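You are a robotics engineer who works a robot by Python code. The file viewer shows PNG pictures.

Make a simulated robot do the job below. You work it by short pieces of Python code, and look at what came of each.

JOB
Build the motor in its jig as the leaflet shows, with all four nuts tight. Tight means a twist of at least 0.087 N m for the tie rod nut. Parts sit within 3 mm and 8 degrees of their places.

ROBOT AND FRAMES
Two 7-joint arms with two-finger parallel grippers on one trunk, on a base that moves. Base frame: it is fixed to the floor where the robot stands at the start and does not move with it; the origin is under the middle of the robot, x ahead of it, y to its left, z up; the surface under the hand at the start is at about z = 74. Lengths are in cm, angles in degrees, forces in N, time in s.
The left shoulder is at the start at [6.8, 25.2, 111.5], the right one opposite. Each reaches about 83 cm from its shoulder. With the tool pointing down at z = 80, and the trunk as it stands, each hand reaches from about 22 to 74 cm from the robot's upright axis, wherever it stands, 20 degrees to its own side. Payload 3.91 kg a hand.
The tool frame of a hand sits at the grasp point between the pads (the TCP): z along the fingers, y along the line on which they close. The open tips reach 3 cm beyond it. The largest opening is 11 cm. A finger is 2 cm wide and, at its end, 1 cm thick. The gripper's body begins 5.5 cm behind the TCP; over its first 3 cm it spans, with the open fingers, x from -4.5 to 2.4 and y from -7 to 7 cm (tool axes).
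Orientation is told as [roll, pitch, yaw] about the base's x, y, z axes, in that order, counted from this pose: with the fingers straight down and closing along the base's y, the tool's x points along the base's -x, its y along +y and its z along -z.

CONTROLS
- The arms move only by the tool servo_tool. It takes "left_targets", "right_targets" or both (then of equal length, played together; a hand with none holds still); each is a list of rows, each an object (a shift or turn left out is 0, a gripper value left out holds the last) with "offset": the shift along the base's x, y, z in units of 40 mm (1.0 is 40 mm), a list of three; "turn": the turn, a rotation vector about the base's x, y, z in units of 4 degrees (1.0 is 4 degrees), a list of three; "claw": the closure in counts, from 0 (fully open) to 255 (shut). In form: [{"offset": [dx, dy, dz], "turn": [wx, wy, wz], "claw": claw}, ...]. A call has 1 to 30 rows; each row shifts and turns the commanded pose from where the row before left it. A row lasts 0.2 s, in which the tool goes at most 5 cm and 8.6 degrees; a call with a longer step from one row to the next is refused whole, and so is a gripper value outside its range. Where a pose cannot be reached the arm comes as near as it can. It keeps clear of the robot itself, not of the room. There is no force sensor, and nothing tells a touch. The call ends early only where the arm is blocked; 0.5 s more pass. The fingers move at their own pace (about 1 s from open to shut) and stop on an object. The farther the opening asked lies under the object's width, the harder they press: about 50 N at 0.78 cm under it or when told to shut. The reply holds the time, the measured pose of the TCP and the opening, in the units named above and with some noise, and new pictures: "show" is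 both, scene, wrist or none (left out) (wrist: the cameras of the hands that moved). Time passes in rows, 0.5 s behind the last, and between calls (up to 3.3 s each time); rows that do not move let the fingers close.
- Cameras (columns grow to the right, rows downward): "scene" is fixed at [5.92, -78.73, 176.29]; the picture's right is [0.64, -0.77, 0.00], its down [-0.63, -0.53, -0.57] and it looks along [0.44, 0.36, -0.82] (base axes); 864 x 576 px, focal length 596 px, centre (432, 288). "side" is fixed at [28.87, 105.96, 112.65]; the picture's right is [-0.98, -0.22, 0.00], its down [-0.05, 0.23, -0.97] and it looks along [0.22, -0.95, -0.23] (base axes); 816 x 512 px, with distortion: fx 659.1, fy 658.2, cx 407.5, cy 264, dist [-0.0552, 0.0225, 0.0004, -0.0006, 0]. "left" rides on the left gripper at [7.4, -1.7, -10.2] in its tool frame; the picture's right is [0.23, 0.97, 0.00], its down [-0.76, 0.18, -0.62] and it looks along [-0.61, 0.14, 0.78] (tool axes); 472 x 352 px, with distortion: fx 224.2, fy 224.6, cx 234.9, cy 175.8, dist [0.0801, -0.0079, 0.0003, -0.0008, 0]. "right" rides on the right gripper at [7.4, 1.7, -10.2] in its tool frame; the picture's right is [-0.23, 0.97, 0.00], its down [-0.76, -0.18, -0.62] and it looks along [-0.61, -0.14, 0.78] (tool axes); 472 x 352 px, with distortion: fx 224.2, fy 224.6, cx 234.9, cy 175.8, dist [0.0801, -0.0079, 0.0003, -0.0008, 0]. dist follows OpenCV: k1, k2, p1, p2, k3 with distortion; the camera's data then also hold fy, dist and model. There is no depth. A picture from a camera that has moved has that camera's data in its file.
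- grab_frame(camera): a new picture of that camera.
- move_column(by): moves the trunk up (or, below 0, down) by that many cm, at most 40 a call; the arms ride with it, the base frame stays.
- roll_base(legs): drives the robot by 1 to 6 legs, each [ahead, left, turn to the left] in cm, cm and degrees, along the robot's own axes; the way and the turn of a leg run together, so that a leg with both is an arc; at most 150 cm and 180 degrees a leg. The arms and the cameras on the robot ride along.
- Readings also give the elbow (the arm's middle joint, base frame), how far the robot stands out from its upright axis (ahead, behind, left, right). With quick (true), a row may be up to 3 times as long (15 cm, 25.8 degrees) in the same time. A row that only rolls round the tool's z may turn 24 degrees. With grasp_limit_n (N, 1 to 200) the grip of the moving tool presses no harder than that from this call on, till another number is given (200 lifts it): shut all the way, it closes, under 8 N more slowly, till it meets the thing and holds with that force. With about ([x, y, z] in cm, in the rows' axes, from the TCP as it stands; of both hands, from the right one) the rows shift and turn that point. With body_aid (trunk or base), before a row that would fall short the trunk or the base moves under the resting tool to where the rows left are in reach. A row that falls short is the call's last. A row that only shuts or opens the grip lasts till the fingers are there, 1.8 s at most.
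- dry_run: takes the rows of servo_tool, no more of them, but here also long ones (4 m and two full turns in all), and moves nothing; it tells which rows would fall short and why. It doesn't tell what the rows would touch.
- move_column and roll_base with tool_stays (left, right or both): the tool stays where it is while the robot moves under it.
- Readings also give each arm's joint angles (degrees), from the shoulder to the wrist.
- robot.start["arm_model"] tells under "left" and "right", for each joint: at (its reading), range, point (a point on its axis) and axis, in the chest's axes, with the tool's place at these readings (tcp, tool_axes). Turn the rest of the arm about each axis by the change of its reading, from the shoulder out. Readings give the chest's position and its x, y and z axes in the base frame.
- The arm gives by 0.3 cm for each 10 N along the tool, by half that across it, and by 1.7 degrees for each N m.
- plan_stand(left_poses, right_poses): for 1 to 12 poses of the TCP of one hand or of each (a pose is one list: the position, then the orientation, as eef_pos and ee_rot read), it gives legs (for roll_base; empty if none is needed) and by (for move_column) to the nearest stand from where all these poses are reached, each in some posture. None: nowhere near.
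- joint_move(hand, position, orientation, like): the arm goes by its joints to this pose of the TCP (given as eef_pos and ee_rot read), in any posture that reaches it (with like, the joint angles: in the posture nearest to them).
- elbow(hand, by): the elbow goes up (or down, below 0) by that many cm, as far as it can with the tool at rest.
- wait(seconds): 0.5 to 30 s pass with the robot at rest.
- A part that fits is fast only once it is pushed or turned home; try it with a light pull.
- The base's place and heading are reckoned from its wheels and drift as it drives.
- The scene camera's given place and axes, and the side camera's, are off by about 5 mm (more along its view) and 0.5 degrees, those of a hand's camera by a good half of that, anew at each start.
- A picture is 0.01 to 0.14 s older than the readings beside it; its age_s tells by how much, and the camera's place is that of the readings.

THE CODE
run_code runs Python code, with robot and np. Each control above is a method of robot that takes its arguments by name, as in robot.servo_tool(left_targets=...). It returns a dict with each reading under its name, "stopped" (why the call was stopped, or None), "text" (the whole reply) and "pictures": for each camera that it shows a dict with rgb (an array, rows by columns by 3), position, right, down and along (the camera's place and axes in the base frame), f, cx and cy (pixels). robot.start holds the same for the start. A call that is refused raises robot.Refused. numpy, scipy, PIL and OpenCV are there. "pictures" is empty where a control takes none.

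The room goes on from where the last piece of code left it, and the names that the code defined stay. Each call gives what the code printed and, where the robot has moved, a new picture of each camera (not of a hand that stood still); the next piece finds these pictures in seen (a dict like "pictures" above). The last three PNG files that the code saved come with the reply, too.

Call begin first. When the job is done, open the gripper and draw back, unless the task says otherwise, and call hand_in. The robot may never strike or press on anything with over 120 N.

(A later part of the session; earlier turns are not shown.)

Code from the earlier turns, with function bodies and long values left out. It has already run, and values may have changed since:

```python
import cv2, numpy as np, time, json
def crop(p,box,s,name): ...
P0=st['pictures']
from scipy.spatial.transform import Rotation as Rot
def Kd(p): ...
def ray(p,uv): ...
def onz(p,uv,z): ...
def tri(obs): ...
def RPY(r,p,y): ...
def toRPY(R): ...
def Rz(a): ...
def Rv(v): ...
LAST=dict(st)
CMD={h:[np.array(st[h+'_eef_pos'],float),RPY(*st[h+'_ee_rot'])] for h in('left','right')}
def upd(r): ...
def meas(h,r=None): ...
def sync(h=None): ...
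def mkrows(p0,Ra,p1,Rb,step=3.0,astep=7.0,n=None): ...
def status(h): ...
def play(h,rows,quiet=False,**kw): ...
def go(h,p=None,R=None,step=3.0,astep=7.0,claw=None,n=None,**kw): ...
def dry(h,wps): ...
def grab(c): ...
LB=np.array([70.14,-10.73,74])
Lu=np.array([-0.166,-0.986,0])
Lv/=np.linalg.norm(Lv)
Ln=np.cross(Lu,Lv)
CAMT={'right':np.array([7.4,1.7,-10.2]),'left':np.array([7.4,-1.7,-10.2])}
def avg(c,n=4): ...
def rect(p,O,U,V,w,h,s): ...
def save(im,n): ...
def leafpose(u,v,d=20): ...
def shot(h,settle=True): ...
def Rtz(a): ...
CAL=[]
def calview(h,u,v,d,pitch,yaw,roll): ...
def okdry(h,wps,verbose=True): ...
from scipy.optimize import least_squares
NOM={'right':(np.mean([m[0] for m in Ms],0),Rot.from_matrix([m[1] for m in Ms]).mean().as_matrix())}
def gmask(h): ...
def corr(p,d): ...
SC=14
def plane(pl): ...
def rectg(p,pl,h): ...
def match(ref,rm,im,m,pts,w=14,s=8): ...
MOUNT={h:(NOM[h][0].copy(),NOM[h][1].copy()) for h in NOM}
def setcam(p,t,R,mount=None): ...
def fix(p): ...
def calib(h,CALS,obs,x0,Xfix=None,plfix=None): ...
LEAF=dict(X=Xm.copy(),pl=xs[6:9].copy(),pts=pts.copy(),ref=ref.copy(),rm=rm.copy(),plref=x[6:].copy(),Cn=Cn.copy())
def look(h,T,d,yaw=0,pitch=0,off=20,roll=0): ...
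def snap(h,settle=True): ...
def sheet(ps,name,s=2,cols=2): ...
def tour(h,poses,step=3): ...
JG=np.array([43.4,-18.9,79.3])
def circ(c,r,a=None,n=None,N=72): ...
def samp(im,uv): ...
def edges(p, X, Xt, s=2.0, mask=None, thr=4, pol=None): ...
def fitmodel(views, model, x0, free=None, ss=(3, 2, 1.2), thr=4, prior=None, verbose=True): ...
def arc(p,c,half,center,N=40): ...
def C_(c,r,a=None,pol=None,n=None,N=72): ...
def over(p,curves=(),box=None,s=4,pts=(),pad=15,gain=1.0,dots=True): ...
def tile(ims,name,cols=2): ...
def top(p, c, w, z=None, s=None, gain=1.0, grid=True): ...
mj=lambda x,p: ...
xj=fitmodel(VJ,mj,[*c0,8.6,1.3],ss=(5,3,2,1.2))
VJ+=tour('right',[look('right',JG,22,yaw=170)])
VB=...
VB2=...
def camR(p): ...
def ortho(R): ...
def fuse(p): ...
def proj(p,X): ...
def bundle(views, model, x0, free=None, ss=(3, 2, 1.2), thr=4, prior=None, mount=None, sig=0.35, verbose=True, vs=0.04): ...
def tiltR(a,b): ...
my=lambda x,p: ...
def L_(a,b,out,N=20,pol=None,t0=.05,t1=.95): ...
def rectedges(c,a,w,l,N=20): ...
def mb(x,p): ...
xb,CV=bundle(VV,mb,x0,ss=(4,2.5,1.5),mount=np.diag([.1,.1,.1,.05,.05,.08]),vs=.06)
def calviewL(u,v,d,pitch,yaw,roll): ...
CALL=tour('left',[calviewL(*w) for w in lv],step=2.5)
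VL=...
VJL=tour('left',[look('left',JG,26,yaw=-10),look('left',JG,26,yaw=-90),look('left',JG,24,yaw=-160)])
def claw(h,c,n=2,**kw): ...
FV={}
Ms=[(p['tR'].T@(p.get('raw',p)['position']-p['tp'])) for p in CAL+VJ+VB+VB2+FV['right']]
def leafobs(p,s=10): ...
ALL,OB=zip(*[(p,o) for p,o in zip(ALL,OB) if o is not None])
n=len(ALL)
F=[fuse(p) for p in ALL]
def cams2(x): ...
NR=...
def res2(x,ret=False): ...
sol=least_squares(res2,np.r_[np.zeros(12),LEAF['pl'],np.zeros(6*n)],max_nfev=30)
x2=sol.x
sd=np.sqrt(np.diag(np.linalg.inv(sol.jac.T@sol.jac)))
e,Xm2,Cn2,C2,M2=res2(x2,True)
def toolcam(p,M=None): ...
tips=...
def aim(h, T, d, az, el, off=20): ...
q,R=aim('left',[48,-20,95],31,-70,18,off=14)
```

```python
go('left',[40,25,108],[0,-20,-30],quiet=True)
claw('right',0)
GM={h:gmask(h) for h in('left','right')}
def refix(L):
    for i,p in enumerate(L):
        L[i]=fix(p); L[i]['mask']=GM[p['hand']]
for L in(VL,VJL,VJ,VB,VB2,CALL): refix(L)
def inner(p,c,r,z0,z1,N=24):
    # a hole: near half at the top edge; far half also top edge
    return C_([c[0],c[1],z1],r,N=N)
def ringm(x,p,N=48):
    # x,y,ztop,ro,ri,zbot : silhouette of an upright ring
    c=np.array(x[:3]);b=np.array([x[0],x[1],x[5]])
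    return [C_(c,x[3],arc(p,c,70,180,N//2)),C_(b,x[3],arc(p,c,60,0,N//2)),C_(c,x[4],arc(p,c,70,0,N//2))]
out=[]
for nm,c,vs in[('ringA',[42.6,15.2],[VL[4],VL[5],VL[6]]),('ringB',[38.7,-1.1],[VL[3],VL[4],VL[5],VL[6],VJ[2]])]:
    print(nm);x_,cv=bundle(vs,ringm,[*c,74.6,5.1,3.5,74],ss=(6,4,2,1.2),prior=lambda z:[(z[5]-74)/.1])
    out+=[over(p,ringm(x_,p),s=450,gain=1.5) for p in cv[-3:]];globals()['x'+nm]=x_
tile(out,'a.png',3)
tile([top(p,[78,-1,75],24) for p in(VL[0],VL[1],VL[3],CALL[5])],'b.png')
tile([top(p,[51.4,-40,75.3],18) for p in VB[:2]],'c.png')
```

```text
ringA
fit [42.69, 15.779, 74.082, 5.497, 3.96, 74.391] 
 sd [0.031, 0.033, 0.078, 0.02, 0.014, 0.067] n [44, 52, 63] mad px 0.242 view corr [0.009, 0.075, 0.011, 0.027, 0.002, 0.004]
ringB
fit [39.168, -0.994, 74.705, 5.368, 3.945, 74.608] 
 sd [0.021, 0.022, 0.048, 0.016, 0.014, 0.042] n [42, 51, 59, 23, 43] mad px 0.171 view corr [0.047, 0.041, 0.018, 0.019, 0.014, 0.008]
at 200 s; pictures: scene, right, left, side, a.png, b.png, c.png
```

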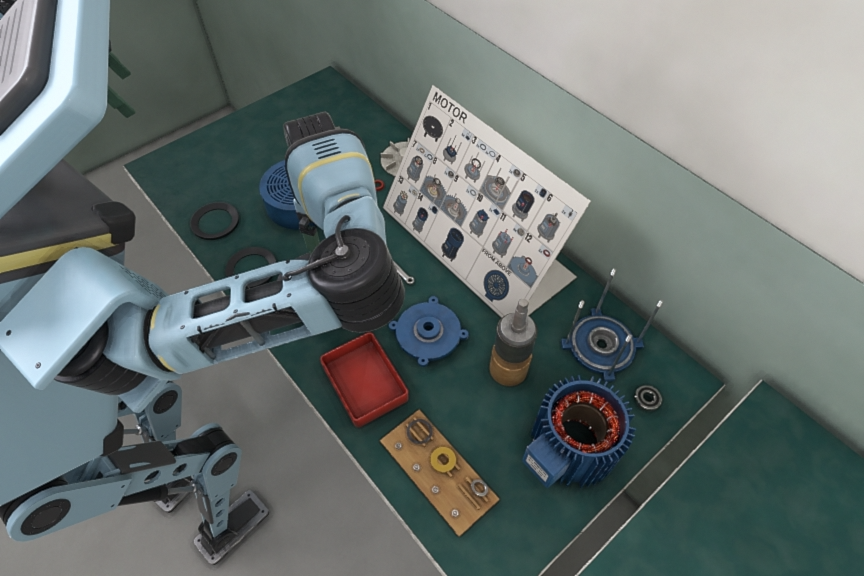

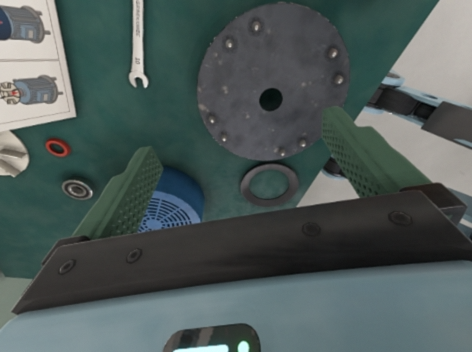

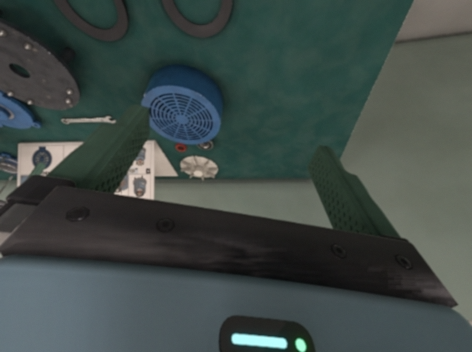

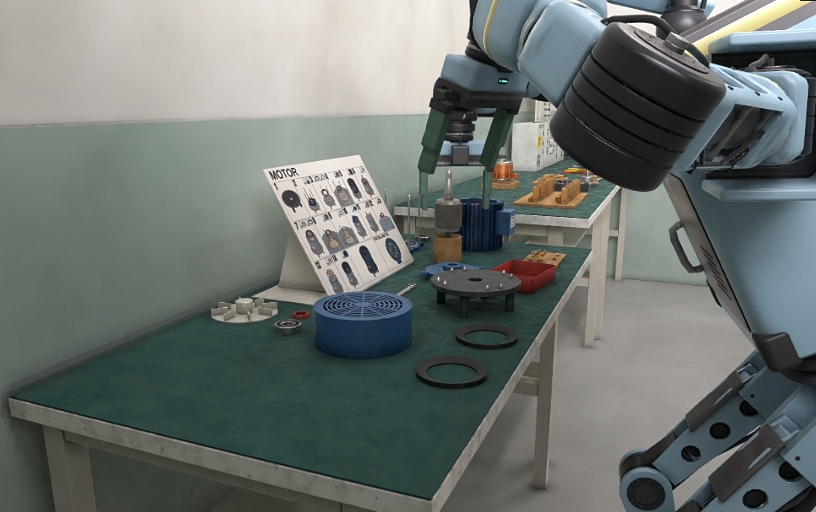

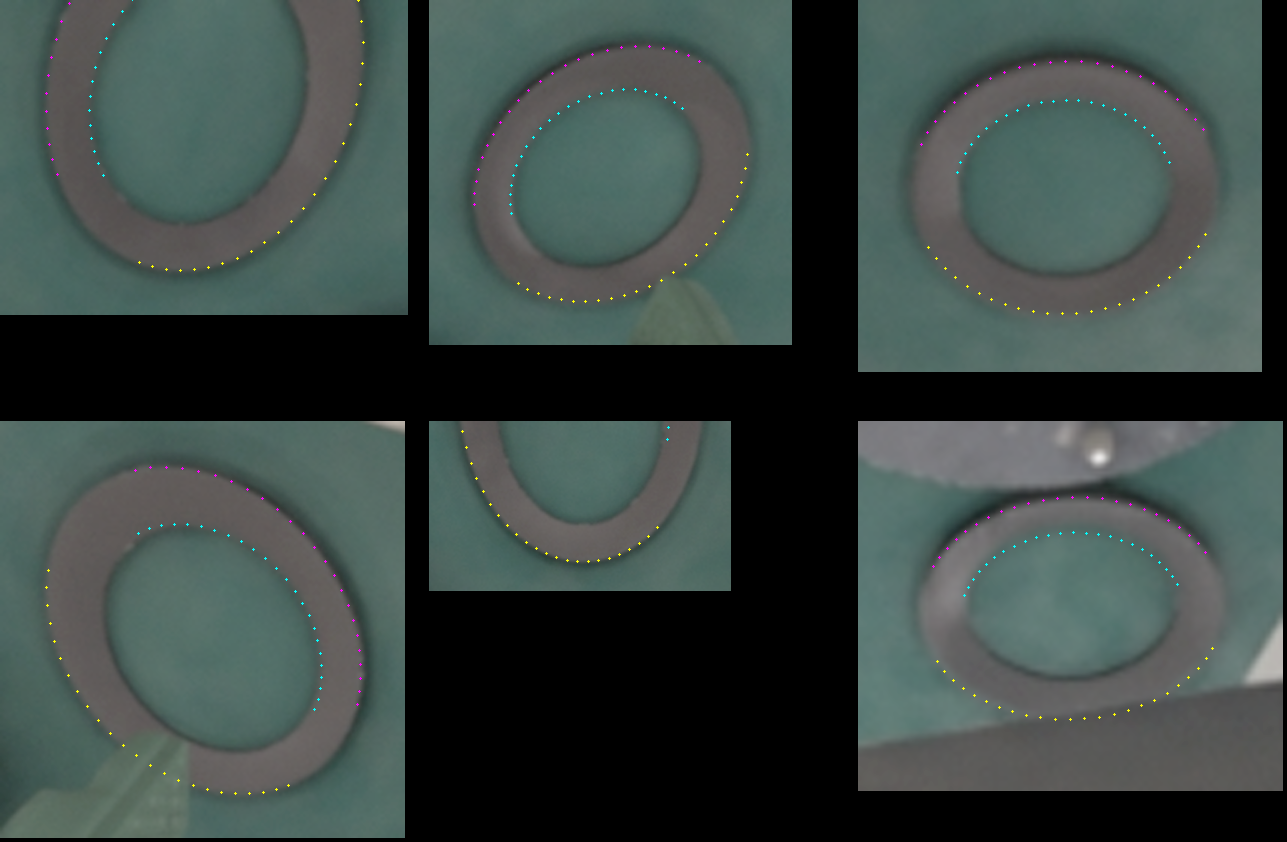

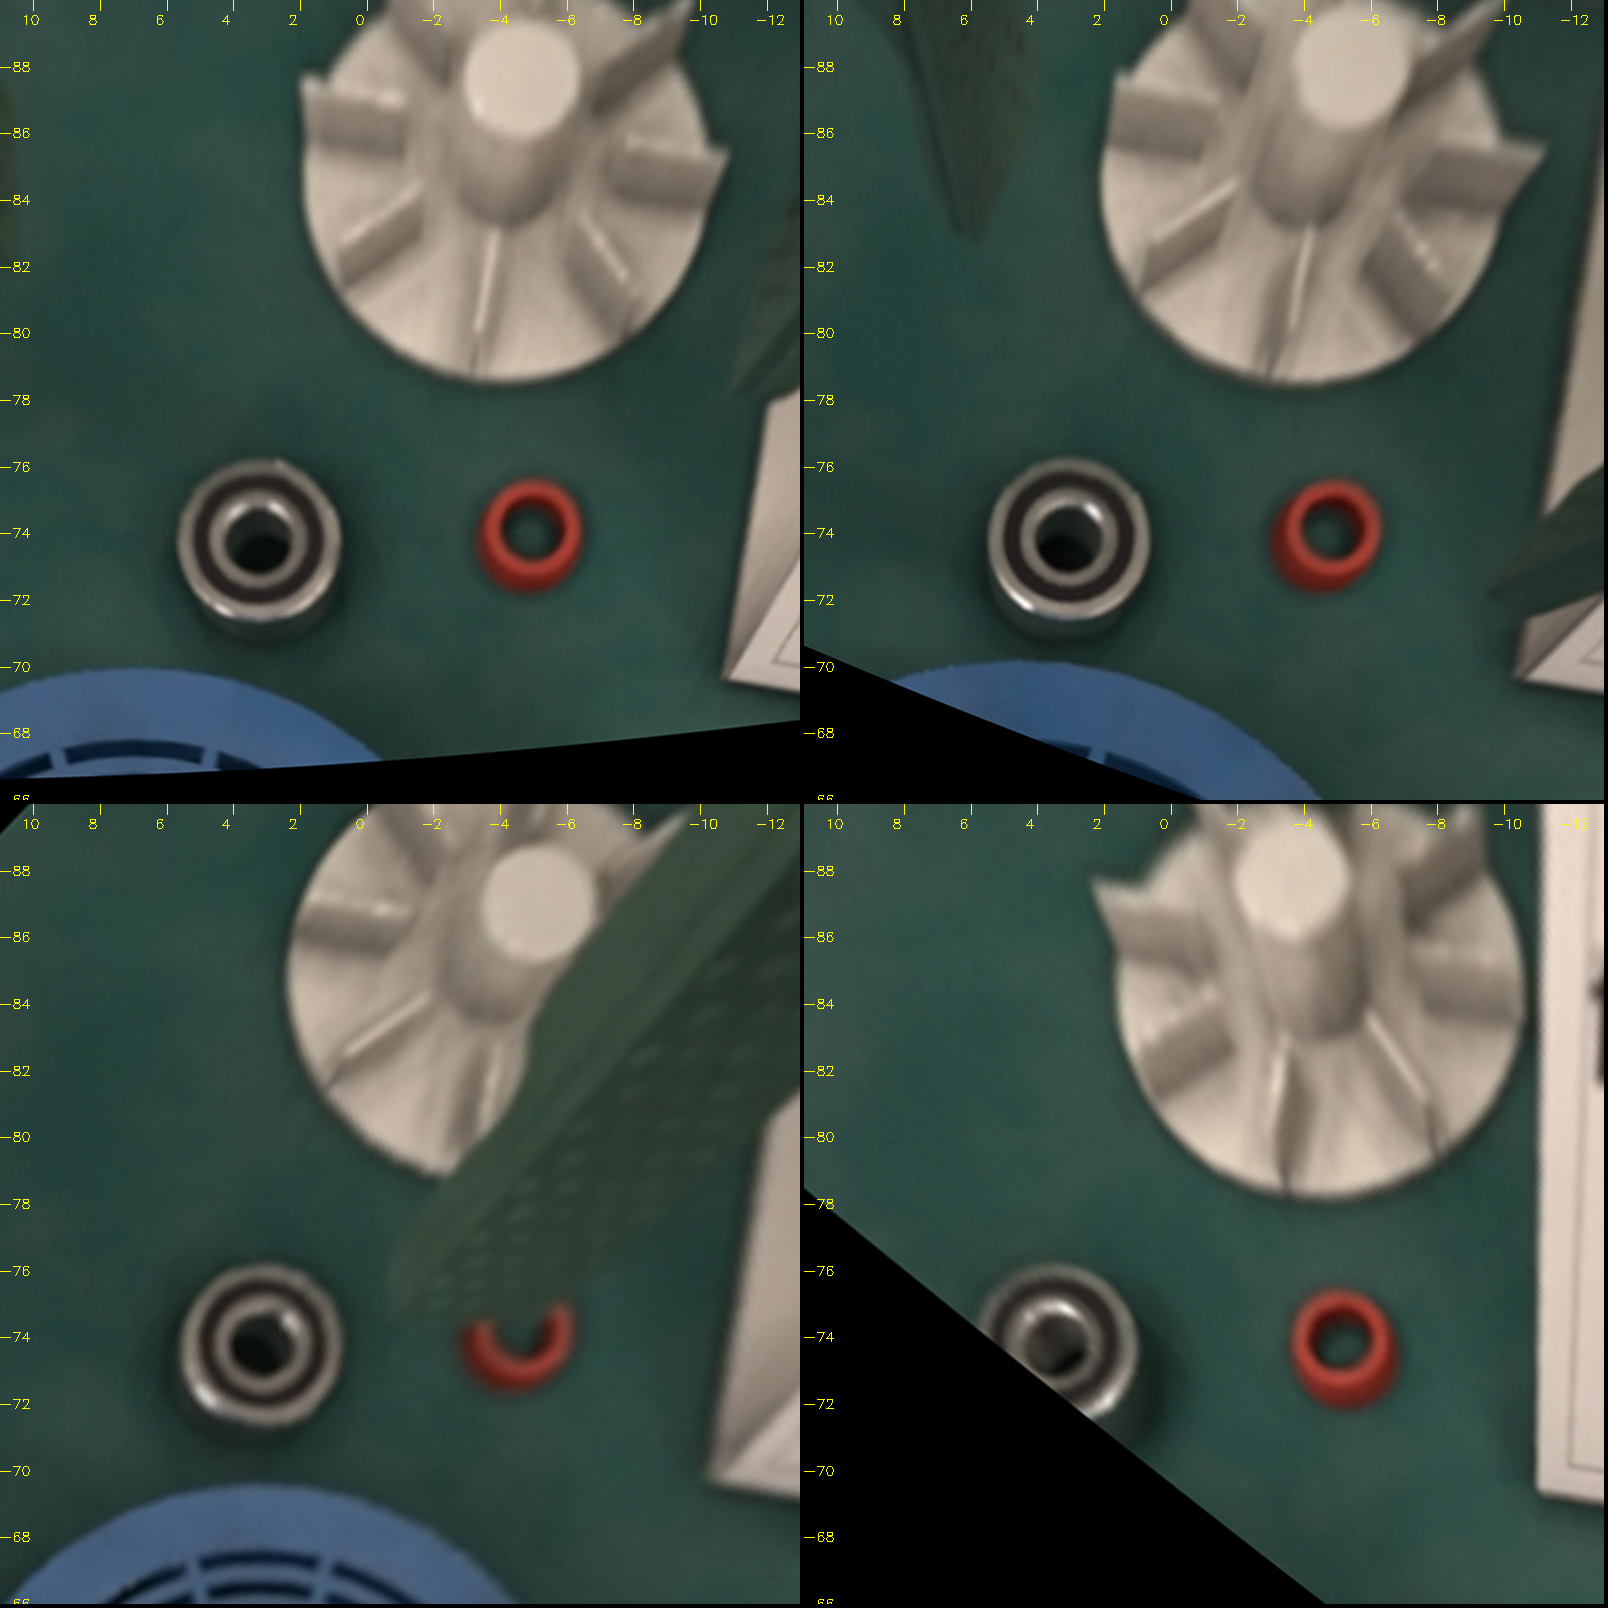

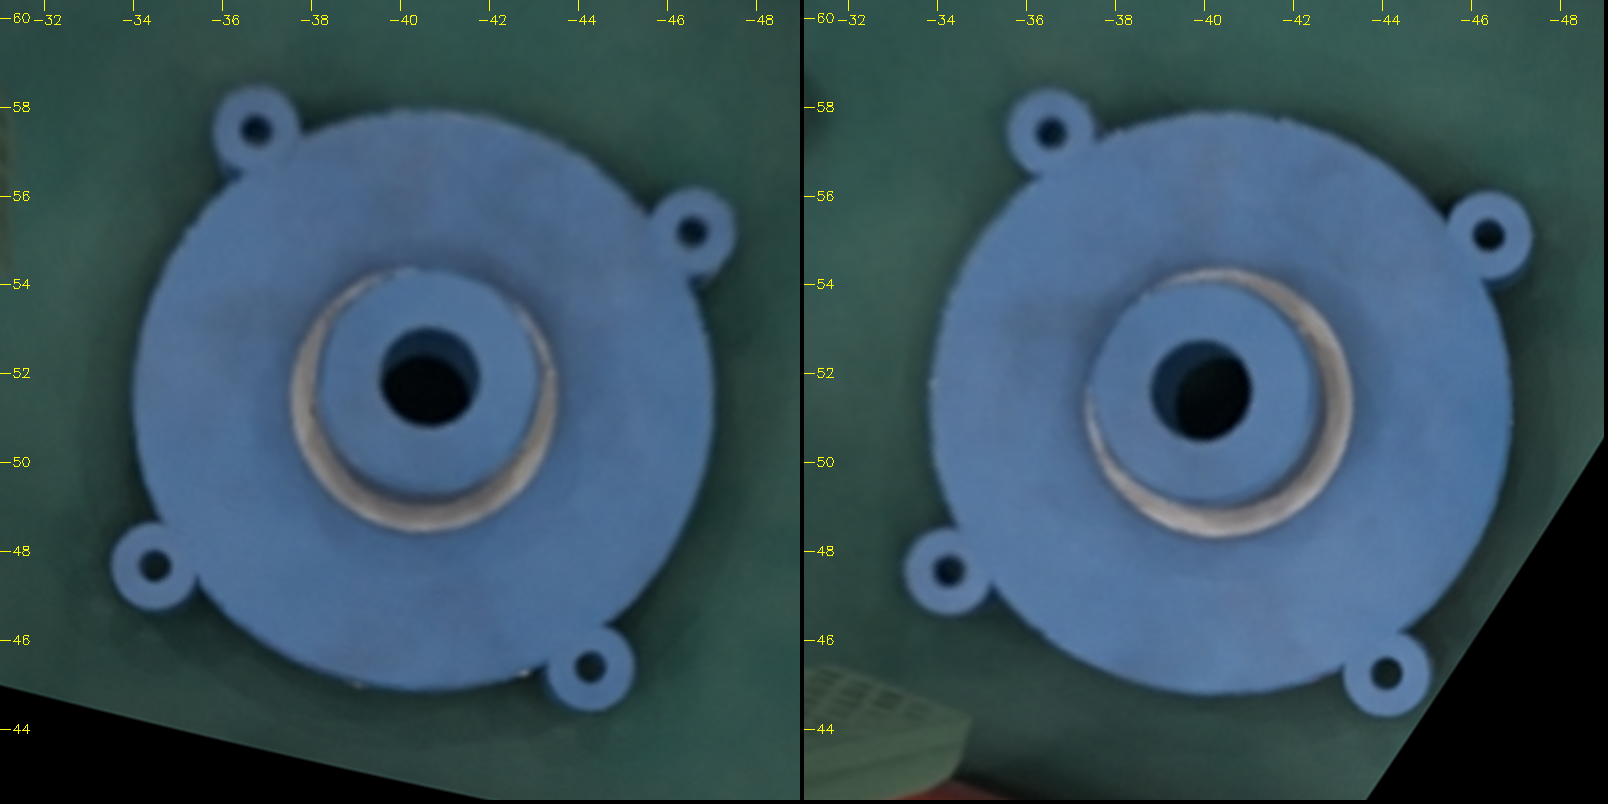

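```python
go('right',[45,-30,104],[0,0,50],quiet=True)
poses=[aim('right',[55,-57,87],34,-45,35),aim('right',[50.2,-74.4,86],30,-50,55),aim('right',[50.2,-74.4,86],28,-10,60),aim('right',[55,-57,87],34,10,35)]
for q,R in poses: print(q,toRPY(R),q+R@MOUNT['right'][0])
print(robot.plan_stand(right_poses=[[70.9,-67.9,79,0,0,-10],[70.9,-67.9,100,0,0,-10],[66,-80,77,0,0,-10],[43.4,-18.7,85,0,0,-10],[43.4,-18.7,100,0,0,-10]])['text'])
print(robot.plan_stand(right_poses=[[50,-74,86,0,0,-10],[50,-74,108,0,0,-10],[43.4,-18.7,92,0,0,-10],[43.4,-18.7,108,0,0,-10]])['text'])
print(robot.plan_stand(right_poses=[[55,-57,95,0,0,-10],[55,-57,105,0,0,-10],[43.4,-18.7,96,0,0,-10],[43.4,-18.7,114,0,0,-10]])['text'])
```

```text
[ 44.6  -45.19 102.31] [  0. -35. -45.] [ 37.25 -35.48 106.44]
[ 46.08 -68.42 102.49] [  0. -15. -50.] [ 40.98 -59.75 110.5 ]
[ 45.6  -73.05 101.33] [  0. -10. -10.] [ 36.84 -69.81 110.17]
[ 39.37 -58.74 102.31] [  0. -35.  10.] [ 27.19 -59.2  106.44]
legs: [[15.0, -30.0, 0.0], [0.0, 0.0, 15.0]]
by: 0.0
legs: [[7.5, -15.0, 0.0]]
by: 0.0
legs: [[7.5, -7.5, 0.0]]
by: 0.0
at 202 s; pictures: scene, right, side
```

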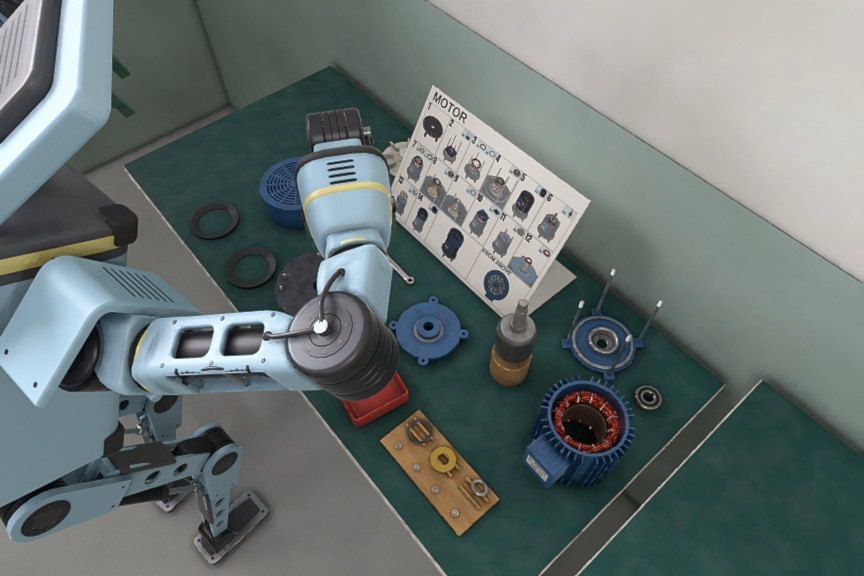

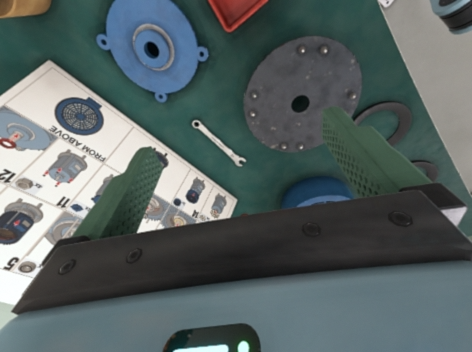

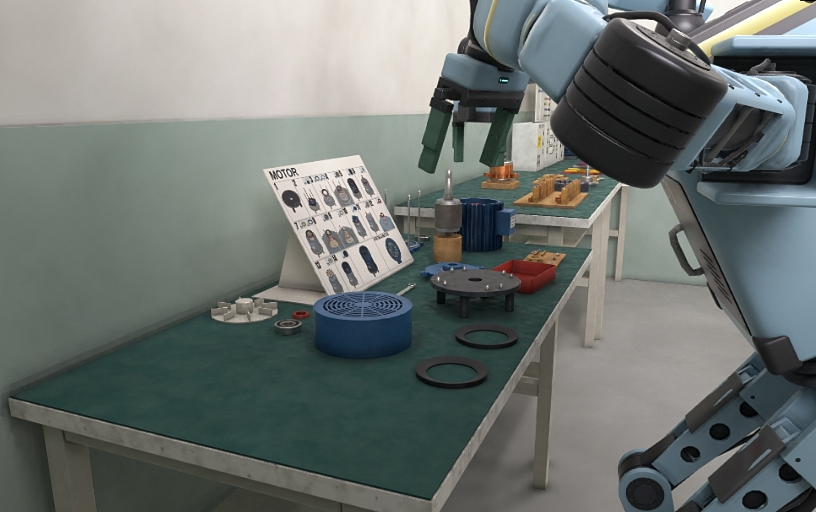

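```python
OBS={'rotor':('c',55,-56.9,3.4,92),'shaft':('c',55,-56.9,1.1,97.4),'stator':('c',50.2,-74.4,7.9,86.5),'tbox':('c',41.5,-72.8,3.8,84),'fshield':('c',70.9,-67.9,8,90.5),
 'jig':('c',43.44,-18.75,8.8,80.4),'cover':('c',59.5,4.8,8.2,80.7),'tray':('c',35,-37.5,9.5,78),'rshield':('c',51.4,-40.4,8.1,77),'fan':('c',84,-4,6,77.5)}
def handpts(h,gap=11):
    P=[]
    for sg in(-1,1):
        for z in(3,1,-1,-3,-5):
            for xx in(-1,1):
                for t in(0,1 if z>0 else 1.4): P.append([xx,sg*(gap/2+t),z])
    for z in(-5.5,-8,-10.5):
        for yy in np.linspace(-7,7,8):
            for xx in(-2.4,0,2.4): P.append([xx,yy,z])
        for yy in(-1.8,1.8): P.append([-4.5,yy,z])
    c=CAMT[h]
    for d in np.array(np.meshgrid([-1.5,2.5],[-2.3,2.3],[-3.5,1])).reshape(3,-1).T: P.append(c+d)
    for z in(-13,-16,-19,-22):
        for a in np.arange(8)*np.pi/4: P.append([5*np.cos(a),5*np.sin(a),z])
    return np.array(P,float)
def dist_obs(X,skip=()):
    out={}
    for k,o in OBS.items():
        if k in skip: continue
        dr=np.hypot(X[:,0]-o[1],X[:,1]-o[2])-o[3];dz=X[:,2]-o[4]
        out[k]=np.where((dr>0)|(dz>0),np.hypot(np.maximum(dr,0),np.maximum(dz,0)),np.maximum(dr,dz)).min()
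    L=(X-LB)@np.c_[Lu,Lv,Ln]
    out['leaflet']=np.linalg.norm(np.c_[np.maximum(0,np.maximum(-L[:,0],L[:,0]-42)),np.maximum(0,L[:,1]-31),np.maximum(0,np.maximum(L[:,2]-.3,-6-L[:,2]))],axis=1).min()
    out['table']=X[:,2].min()-74
    out['wall']=(55.0-(X[:,:2]-JG[:2])@Rz(-9.55)[:2,0]).min()-8
    return {k:v for k,v in out.items() if k not in skip}
def clear(h,wps,skip=(),gap=None,extra=None):
    p,R=CMD[h];P=handpts(h,LAST[h+'_finger_gap'] if gap is None else gap);best=(99,'')
    if extra is not None: P=np.vstack([P,extra])
    for q,Q in wps:
        Q=RPY(*Q) if np.ndim(Q)==1 else Q;q=np.array(q,float)
        dv=Rot.from_matrix(Q@R.T).as_rotvec(degrees=True);n=int(max(np.linalg.norm(q-p)/1.0,np.linalg.norm(dv)/5))+1
        for t in np.linspace(0,1,n+1)[1:]:
            d=dist_obs(p+(q-p)*t+P@(Rv(dv*t)@R).T,skip);k=min(d,key=d.get)
            if d[k]<best[0]: best=(round(float(d[k]),1),k)
        p,R=q,Q
    return best
def sgo(h,q=None,R=None,margin=1.5,skip=(),quiet=True,**kw):
    q=CMD[h][0] if q is None else np.array(q,float);R=CMD[h][1] if R is None else (RPY(*R) if np.ndim(R)==1 else R)
    c=clear(h,[(q,R)],skip)
    if c[0]<margin: raise RuntimeError('too near %s'%(c,))
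    if not okdry(h,[(q,R)]): raise RuntimeError('not in reach')
    r=go(h,q,R,quiet=quiet,**kw)
    if r['stopped']: raise RuntimeError('stopped')
    return r
def tour(h,poses,step=3,margin=1.5,skip=()):
    out=[]
    for q,R in poses:
        try: sgo(h,q,R,margin,skip,step=step)
        except RuntimeError as e:
            print(e,np.round(q,1))
            if 'stopped' in str(e): break
            continue
        p=snap(h);p['mask']=GM[h];out.append(p); print(np.round(q,1),toRPY(R),LAST[h+'_joint angles'],LAST[h+'_elbow'])
    return out
VR=tour('right',poses+[aim('right',[55,-57,87],26,-10,20),aim('right',[55,-57,86],26,-55,20)])
sheet(VR,'a.png',2,2)
```

```text
[ 44.6 -45.2 102.3] [  0. -35. -45.] [-20.2, 98.6, 59.6, 128.7, 66.1, -94.7, 88.5] [13.5, -57.7, 114.86]
[ 46.1 -68.4 102.5] [  0. -15. -50.] [-17.0, 98.3, 55.4, 75.3, 83.2, -89.5, 41.4] [13.49, -57.79, 115.28]
[ 45.6 -73.1 101.3] [  0. -10. -10.] [-21.3, 103.5, 54.2, 53.8, 97.6, -87.8, -14.9] [15.73, -57.03, 115.86]
[ 39.4 -58.7 102.3] [  0. -35.  10.] [-6.9, 67.4, 65.2, 109.1, 86.2, -86.7, -9.6] [2.18, -56.94, 102.27]
[ 43.6 -54.6  95. ] [ -0. -50. -10.] [-8.3, 60.1, 47.8, 124.6, 54.8, -62.3, 23.7] [-0.34, -55.28, 98.2]
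[ 48.6 -47.3  94. ] [ -0. -50. -55.] [-15.2, 118.7, 23.5, 124.2, 46.3, -80.8, 122.7] [20.95, -53.88, 121.75]
at 217 s; pictures: scene, right, side
```

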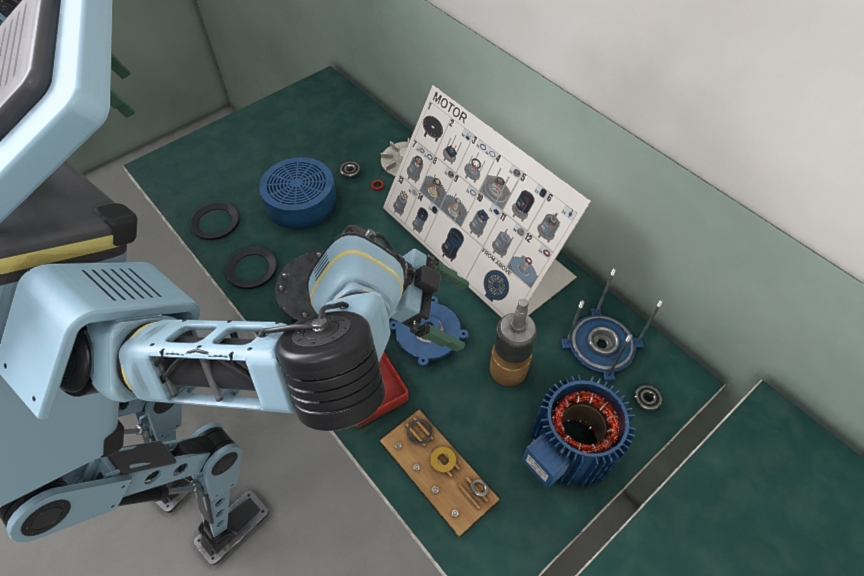

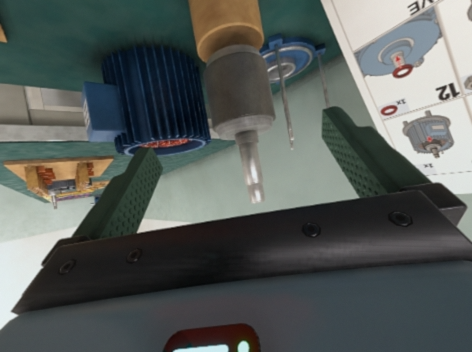

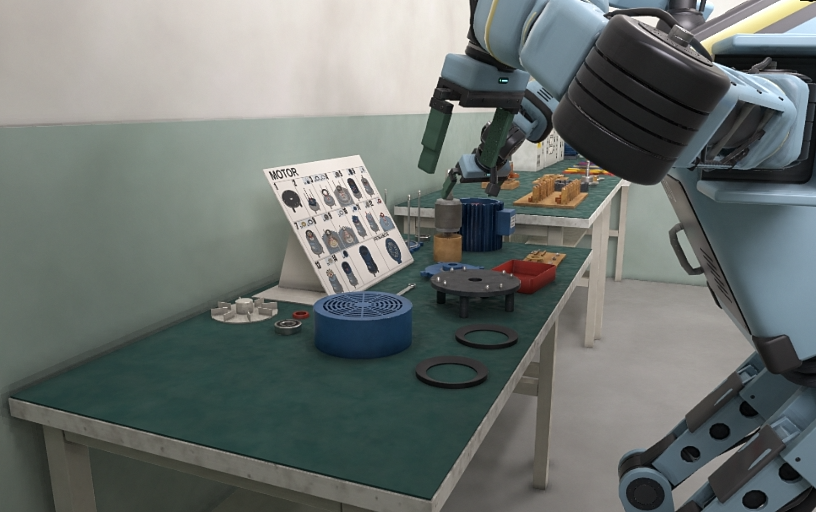

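View /workdir/runs/start0/a.png

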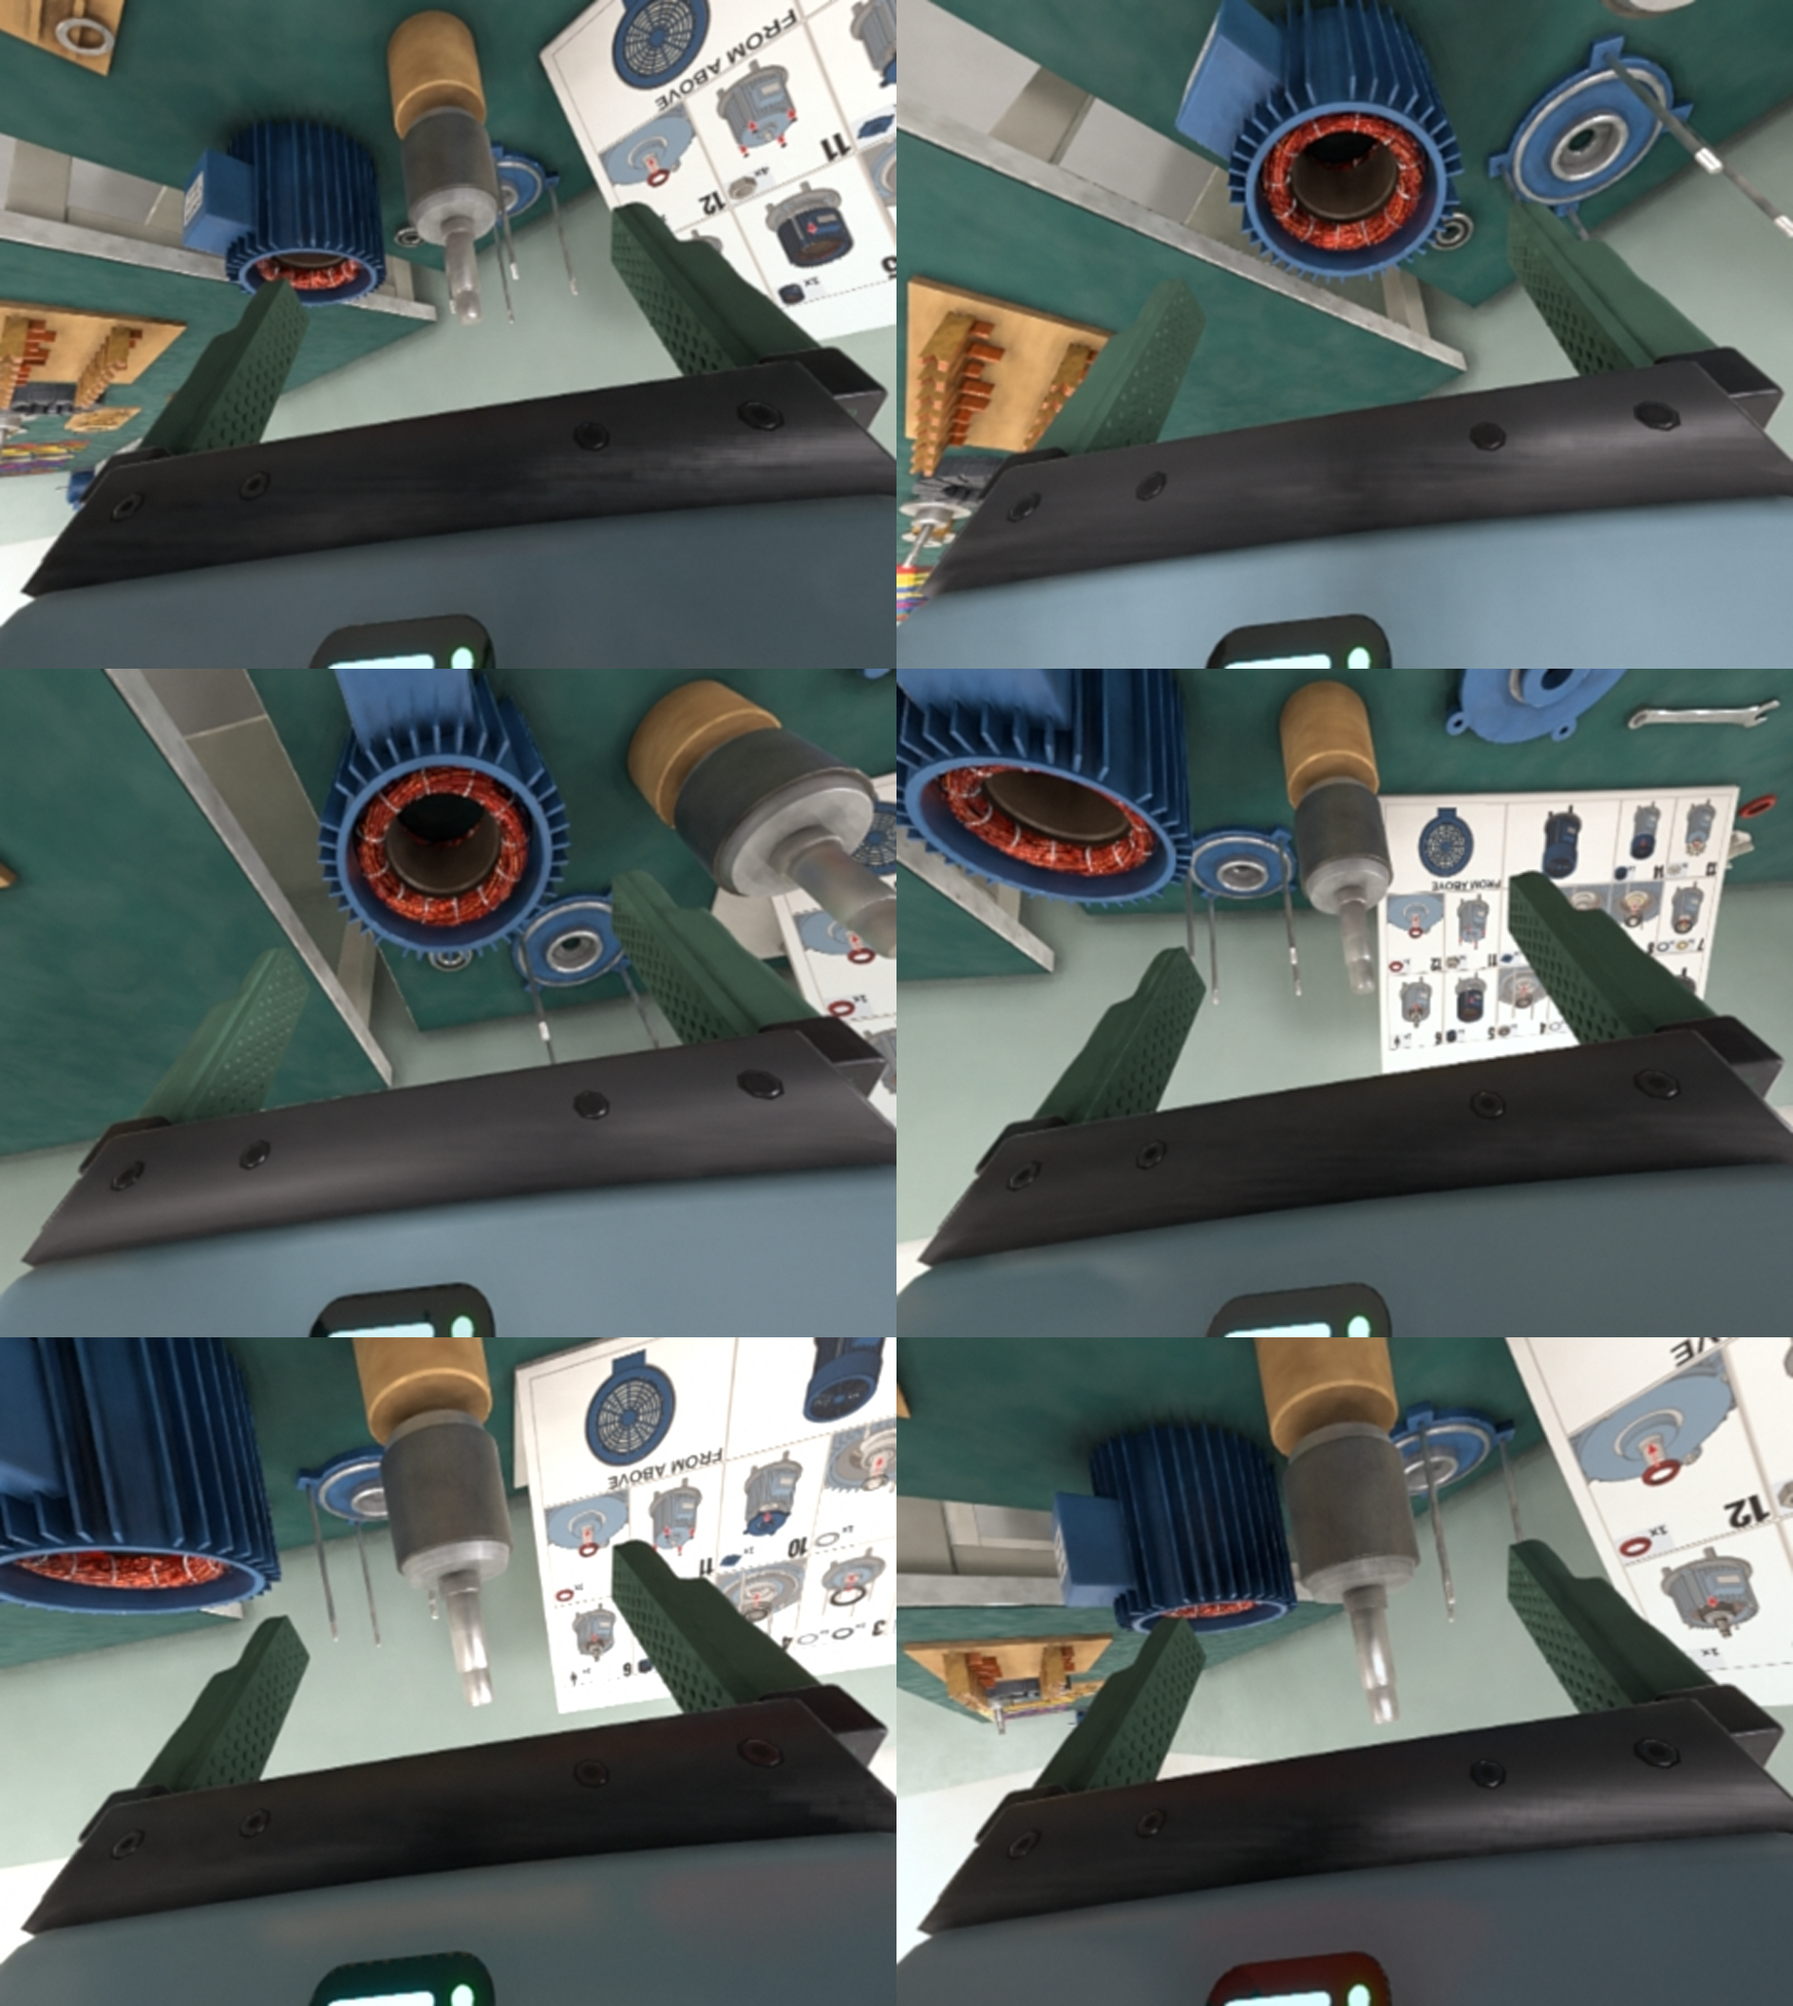

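```python
def movecam(p,d):
    q=dict(p);q['position']=np.array(p['position'])+d[:3];q['right'],q['down'],q['along']=(Rv(d[3:6])@ortho(camR(p))).T;return q
def fitcam(p,curves,P3=None,P2=None,ss=(4,2.5,1.5),sp=.5,sr=.5,thr=4,verbose=True):
    d=np.zeros(6)
    for s in ss:
        q=movecam(p,d);cv=curves(q) if callable(curves) else curves
        E=[edges(q,X,Xo,s,thr=thr,pol=pol) for X,Xo,pol in cv]
        def res(d,raw=False):
            q=movecam(p,d);o=[((proj(q,X[i]).reshape(-1,2)-e)*nn).sum(1) for (X,Xo,pol),(i,e,nn) in zip(cv,E) if len(i)]
            if P3 is not None: o.append((proj(q,P3)-P2).ravel())
            e=np.concatenate(o)
            if raw: return e
            return np.r_[np.sign(e)*np.sqrt(np.log1p((e/.3)**2))*.3/.35,d[:3]/sp,d[3:]/sr]
        d=least_squares(res,d).x
    if verbose: print('cam d',np.round(d,3).tolist(),'n',len(res(d,True)),'mad',round(np.median(abs(res(d,True)))*1.48,3))
    return movecam(p,d),d
xj,cvj=bundle(VJ+VJL,lambda x,p:[C_(x[:3],x[3],arc(p,x[:3],100,180,60)),C_(x[:3],x[4],arc(p,x[:3],80,0,16))],xj,ss=(2,1.2))
xb,CV=bundle(VB[2:]+VB2,mb,xb,ss=(2.5,1.5))
def known(p):
    cv=[C_(xj[:3],xj[3],arc(p,xj[:3],80,180,40)),C_(xj[:3],xj[4],N=20)]
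    return cv
FIX={}
S1=dict(P0['scene']);S1['rgb']=np.median([P0['scene']['rgb']]*1,0).astype(np.uint8)
go('right',[35,-45,104],[0,-10,-10],quiet=True)
for nm in('scene','side'):
    p=dict(P0[nm]);p['mask']=None
    o=leafobs(p,12);k=LEAF['Cn2'][o[0]]>1;print(nm,k.sum())
    cv=(mb(xb,p) if nm=='scene' else known(p))+[C_([*xringA[:2],74.65],5.37,arc(p,np.r_[xringA[:2],74],60,180,20))]*0
    q,d=fitcam(p,cv,LEAF['X2'][o[0]][k],o[1][k],ss=(5,3,1.5));FIX[nm]={k:q[k] for k in('position','right','down','along')}
def fx(p,nm):
    q=dict(p);q.update(FIX[nm]);return q
def fcam(nm): return fx(grab(nm),nm)
S=fx(P0['scene'],'scene');D=fx(P0['side'],'side')
st_=lambda x,p:[C_(x[:3],x[3],arc(p,x[:3],180,0,60)),C_(x[:3],x[4],arc(p,x[:3],180,0,60))]
c0=onz(S,(588,418),86);print(c0)
tile([top(p,[50.2,-74.4,86],22) for p in(VR[1],VR[2],S)],'a.png')
def sideview(p,c,w,z0,z1,s=45):
    d=np.array([c[0],c[1],0.])-np.array([*p['position'][:2],0]);d/=np.linalg.norm(d);U=np.array([d[1],-d[0],0])
    im=rect(p,np.array([c[0],c[1],z1])-w/2*U,U,np.array([0,0,-1.]),w,z1-z0,s).copy()
    for zz in range(int(np.ceil(z0)),int(z1)+1):
        y=int((z1-zz)*s);cv2.line(im,(0,y),(12,y),(255,255,0),1);cv2.putText(im,str(zz),(14,y+4),0,.45,(255,255,0),1)
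    for u in range(-int(w/2),int(w/2)+1):
        xx=int((u+w/2)*s);cv2.line(im,(xx,0),(xx,10),(255,255,0),1);cv2.putText(im,str(u),(xx-5,22),0,.4,(255,255,0),1)
    return im
tile([sideview(p,[55,-56.9],10,73,99,40) for p in(VR[4],VR[5],D,VR[0])],'b.png',4)
```

```text
fit [43.425, -18.717, 79.431, 8.807, 1.383] 
 sd [0.02, 0.02, 0.058, 0.023, 0.007] n [74, 75, 74, 61, 76] mad px 0.248 view corr [0.051, 0.026, 0.013, 0.007, 0.016, 0.001]
fit [33.19, -59.109, 75.505, 2.197, 1.047, 34.402, -52.673, 75.445, 2.309, 1.791, 31.547, -59.321, 74.625, -9.573, 9.046, 21.096] 
 sd [0.016, 0.015, 0.033, 0.004, 0.004, 0.017, 0.016, 0.033, 0.005, 0.004, 0.015, 0.015, 0.034, 0.023, 0.016, 0.035] n [192, 181, 93, 167, 115, 175, 197, 184] mad px 0.182 view corr [0.058, 0.043, 0.048, 0.01, 0.006, 0.009]
scene 178
cam d [0.316, -1.245, 0.563, 0.246, 0.098, 0.372] n 547 mad 0.119
side 160
cam d [-0.091, -0.11, -0.074, 0.08, 0.049, -0.08] n 377 mad 0.097
[ 50.55 -74.92  86.  ]
at 219 s; pictures: scene, right, side, a.png, b.png
```

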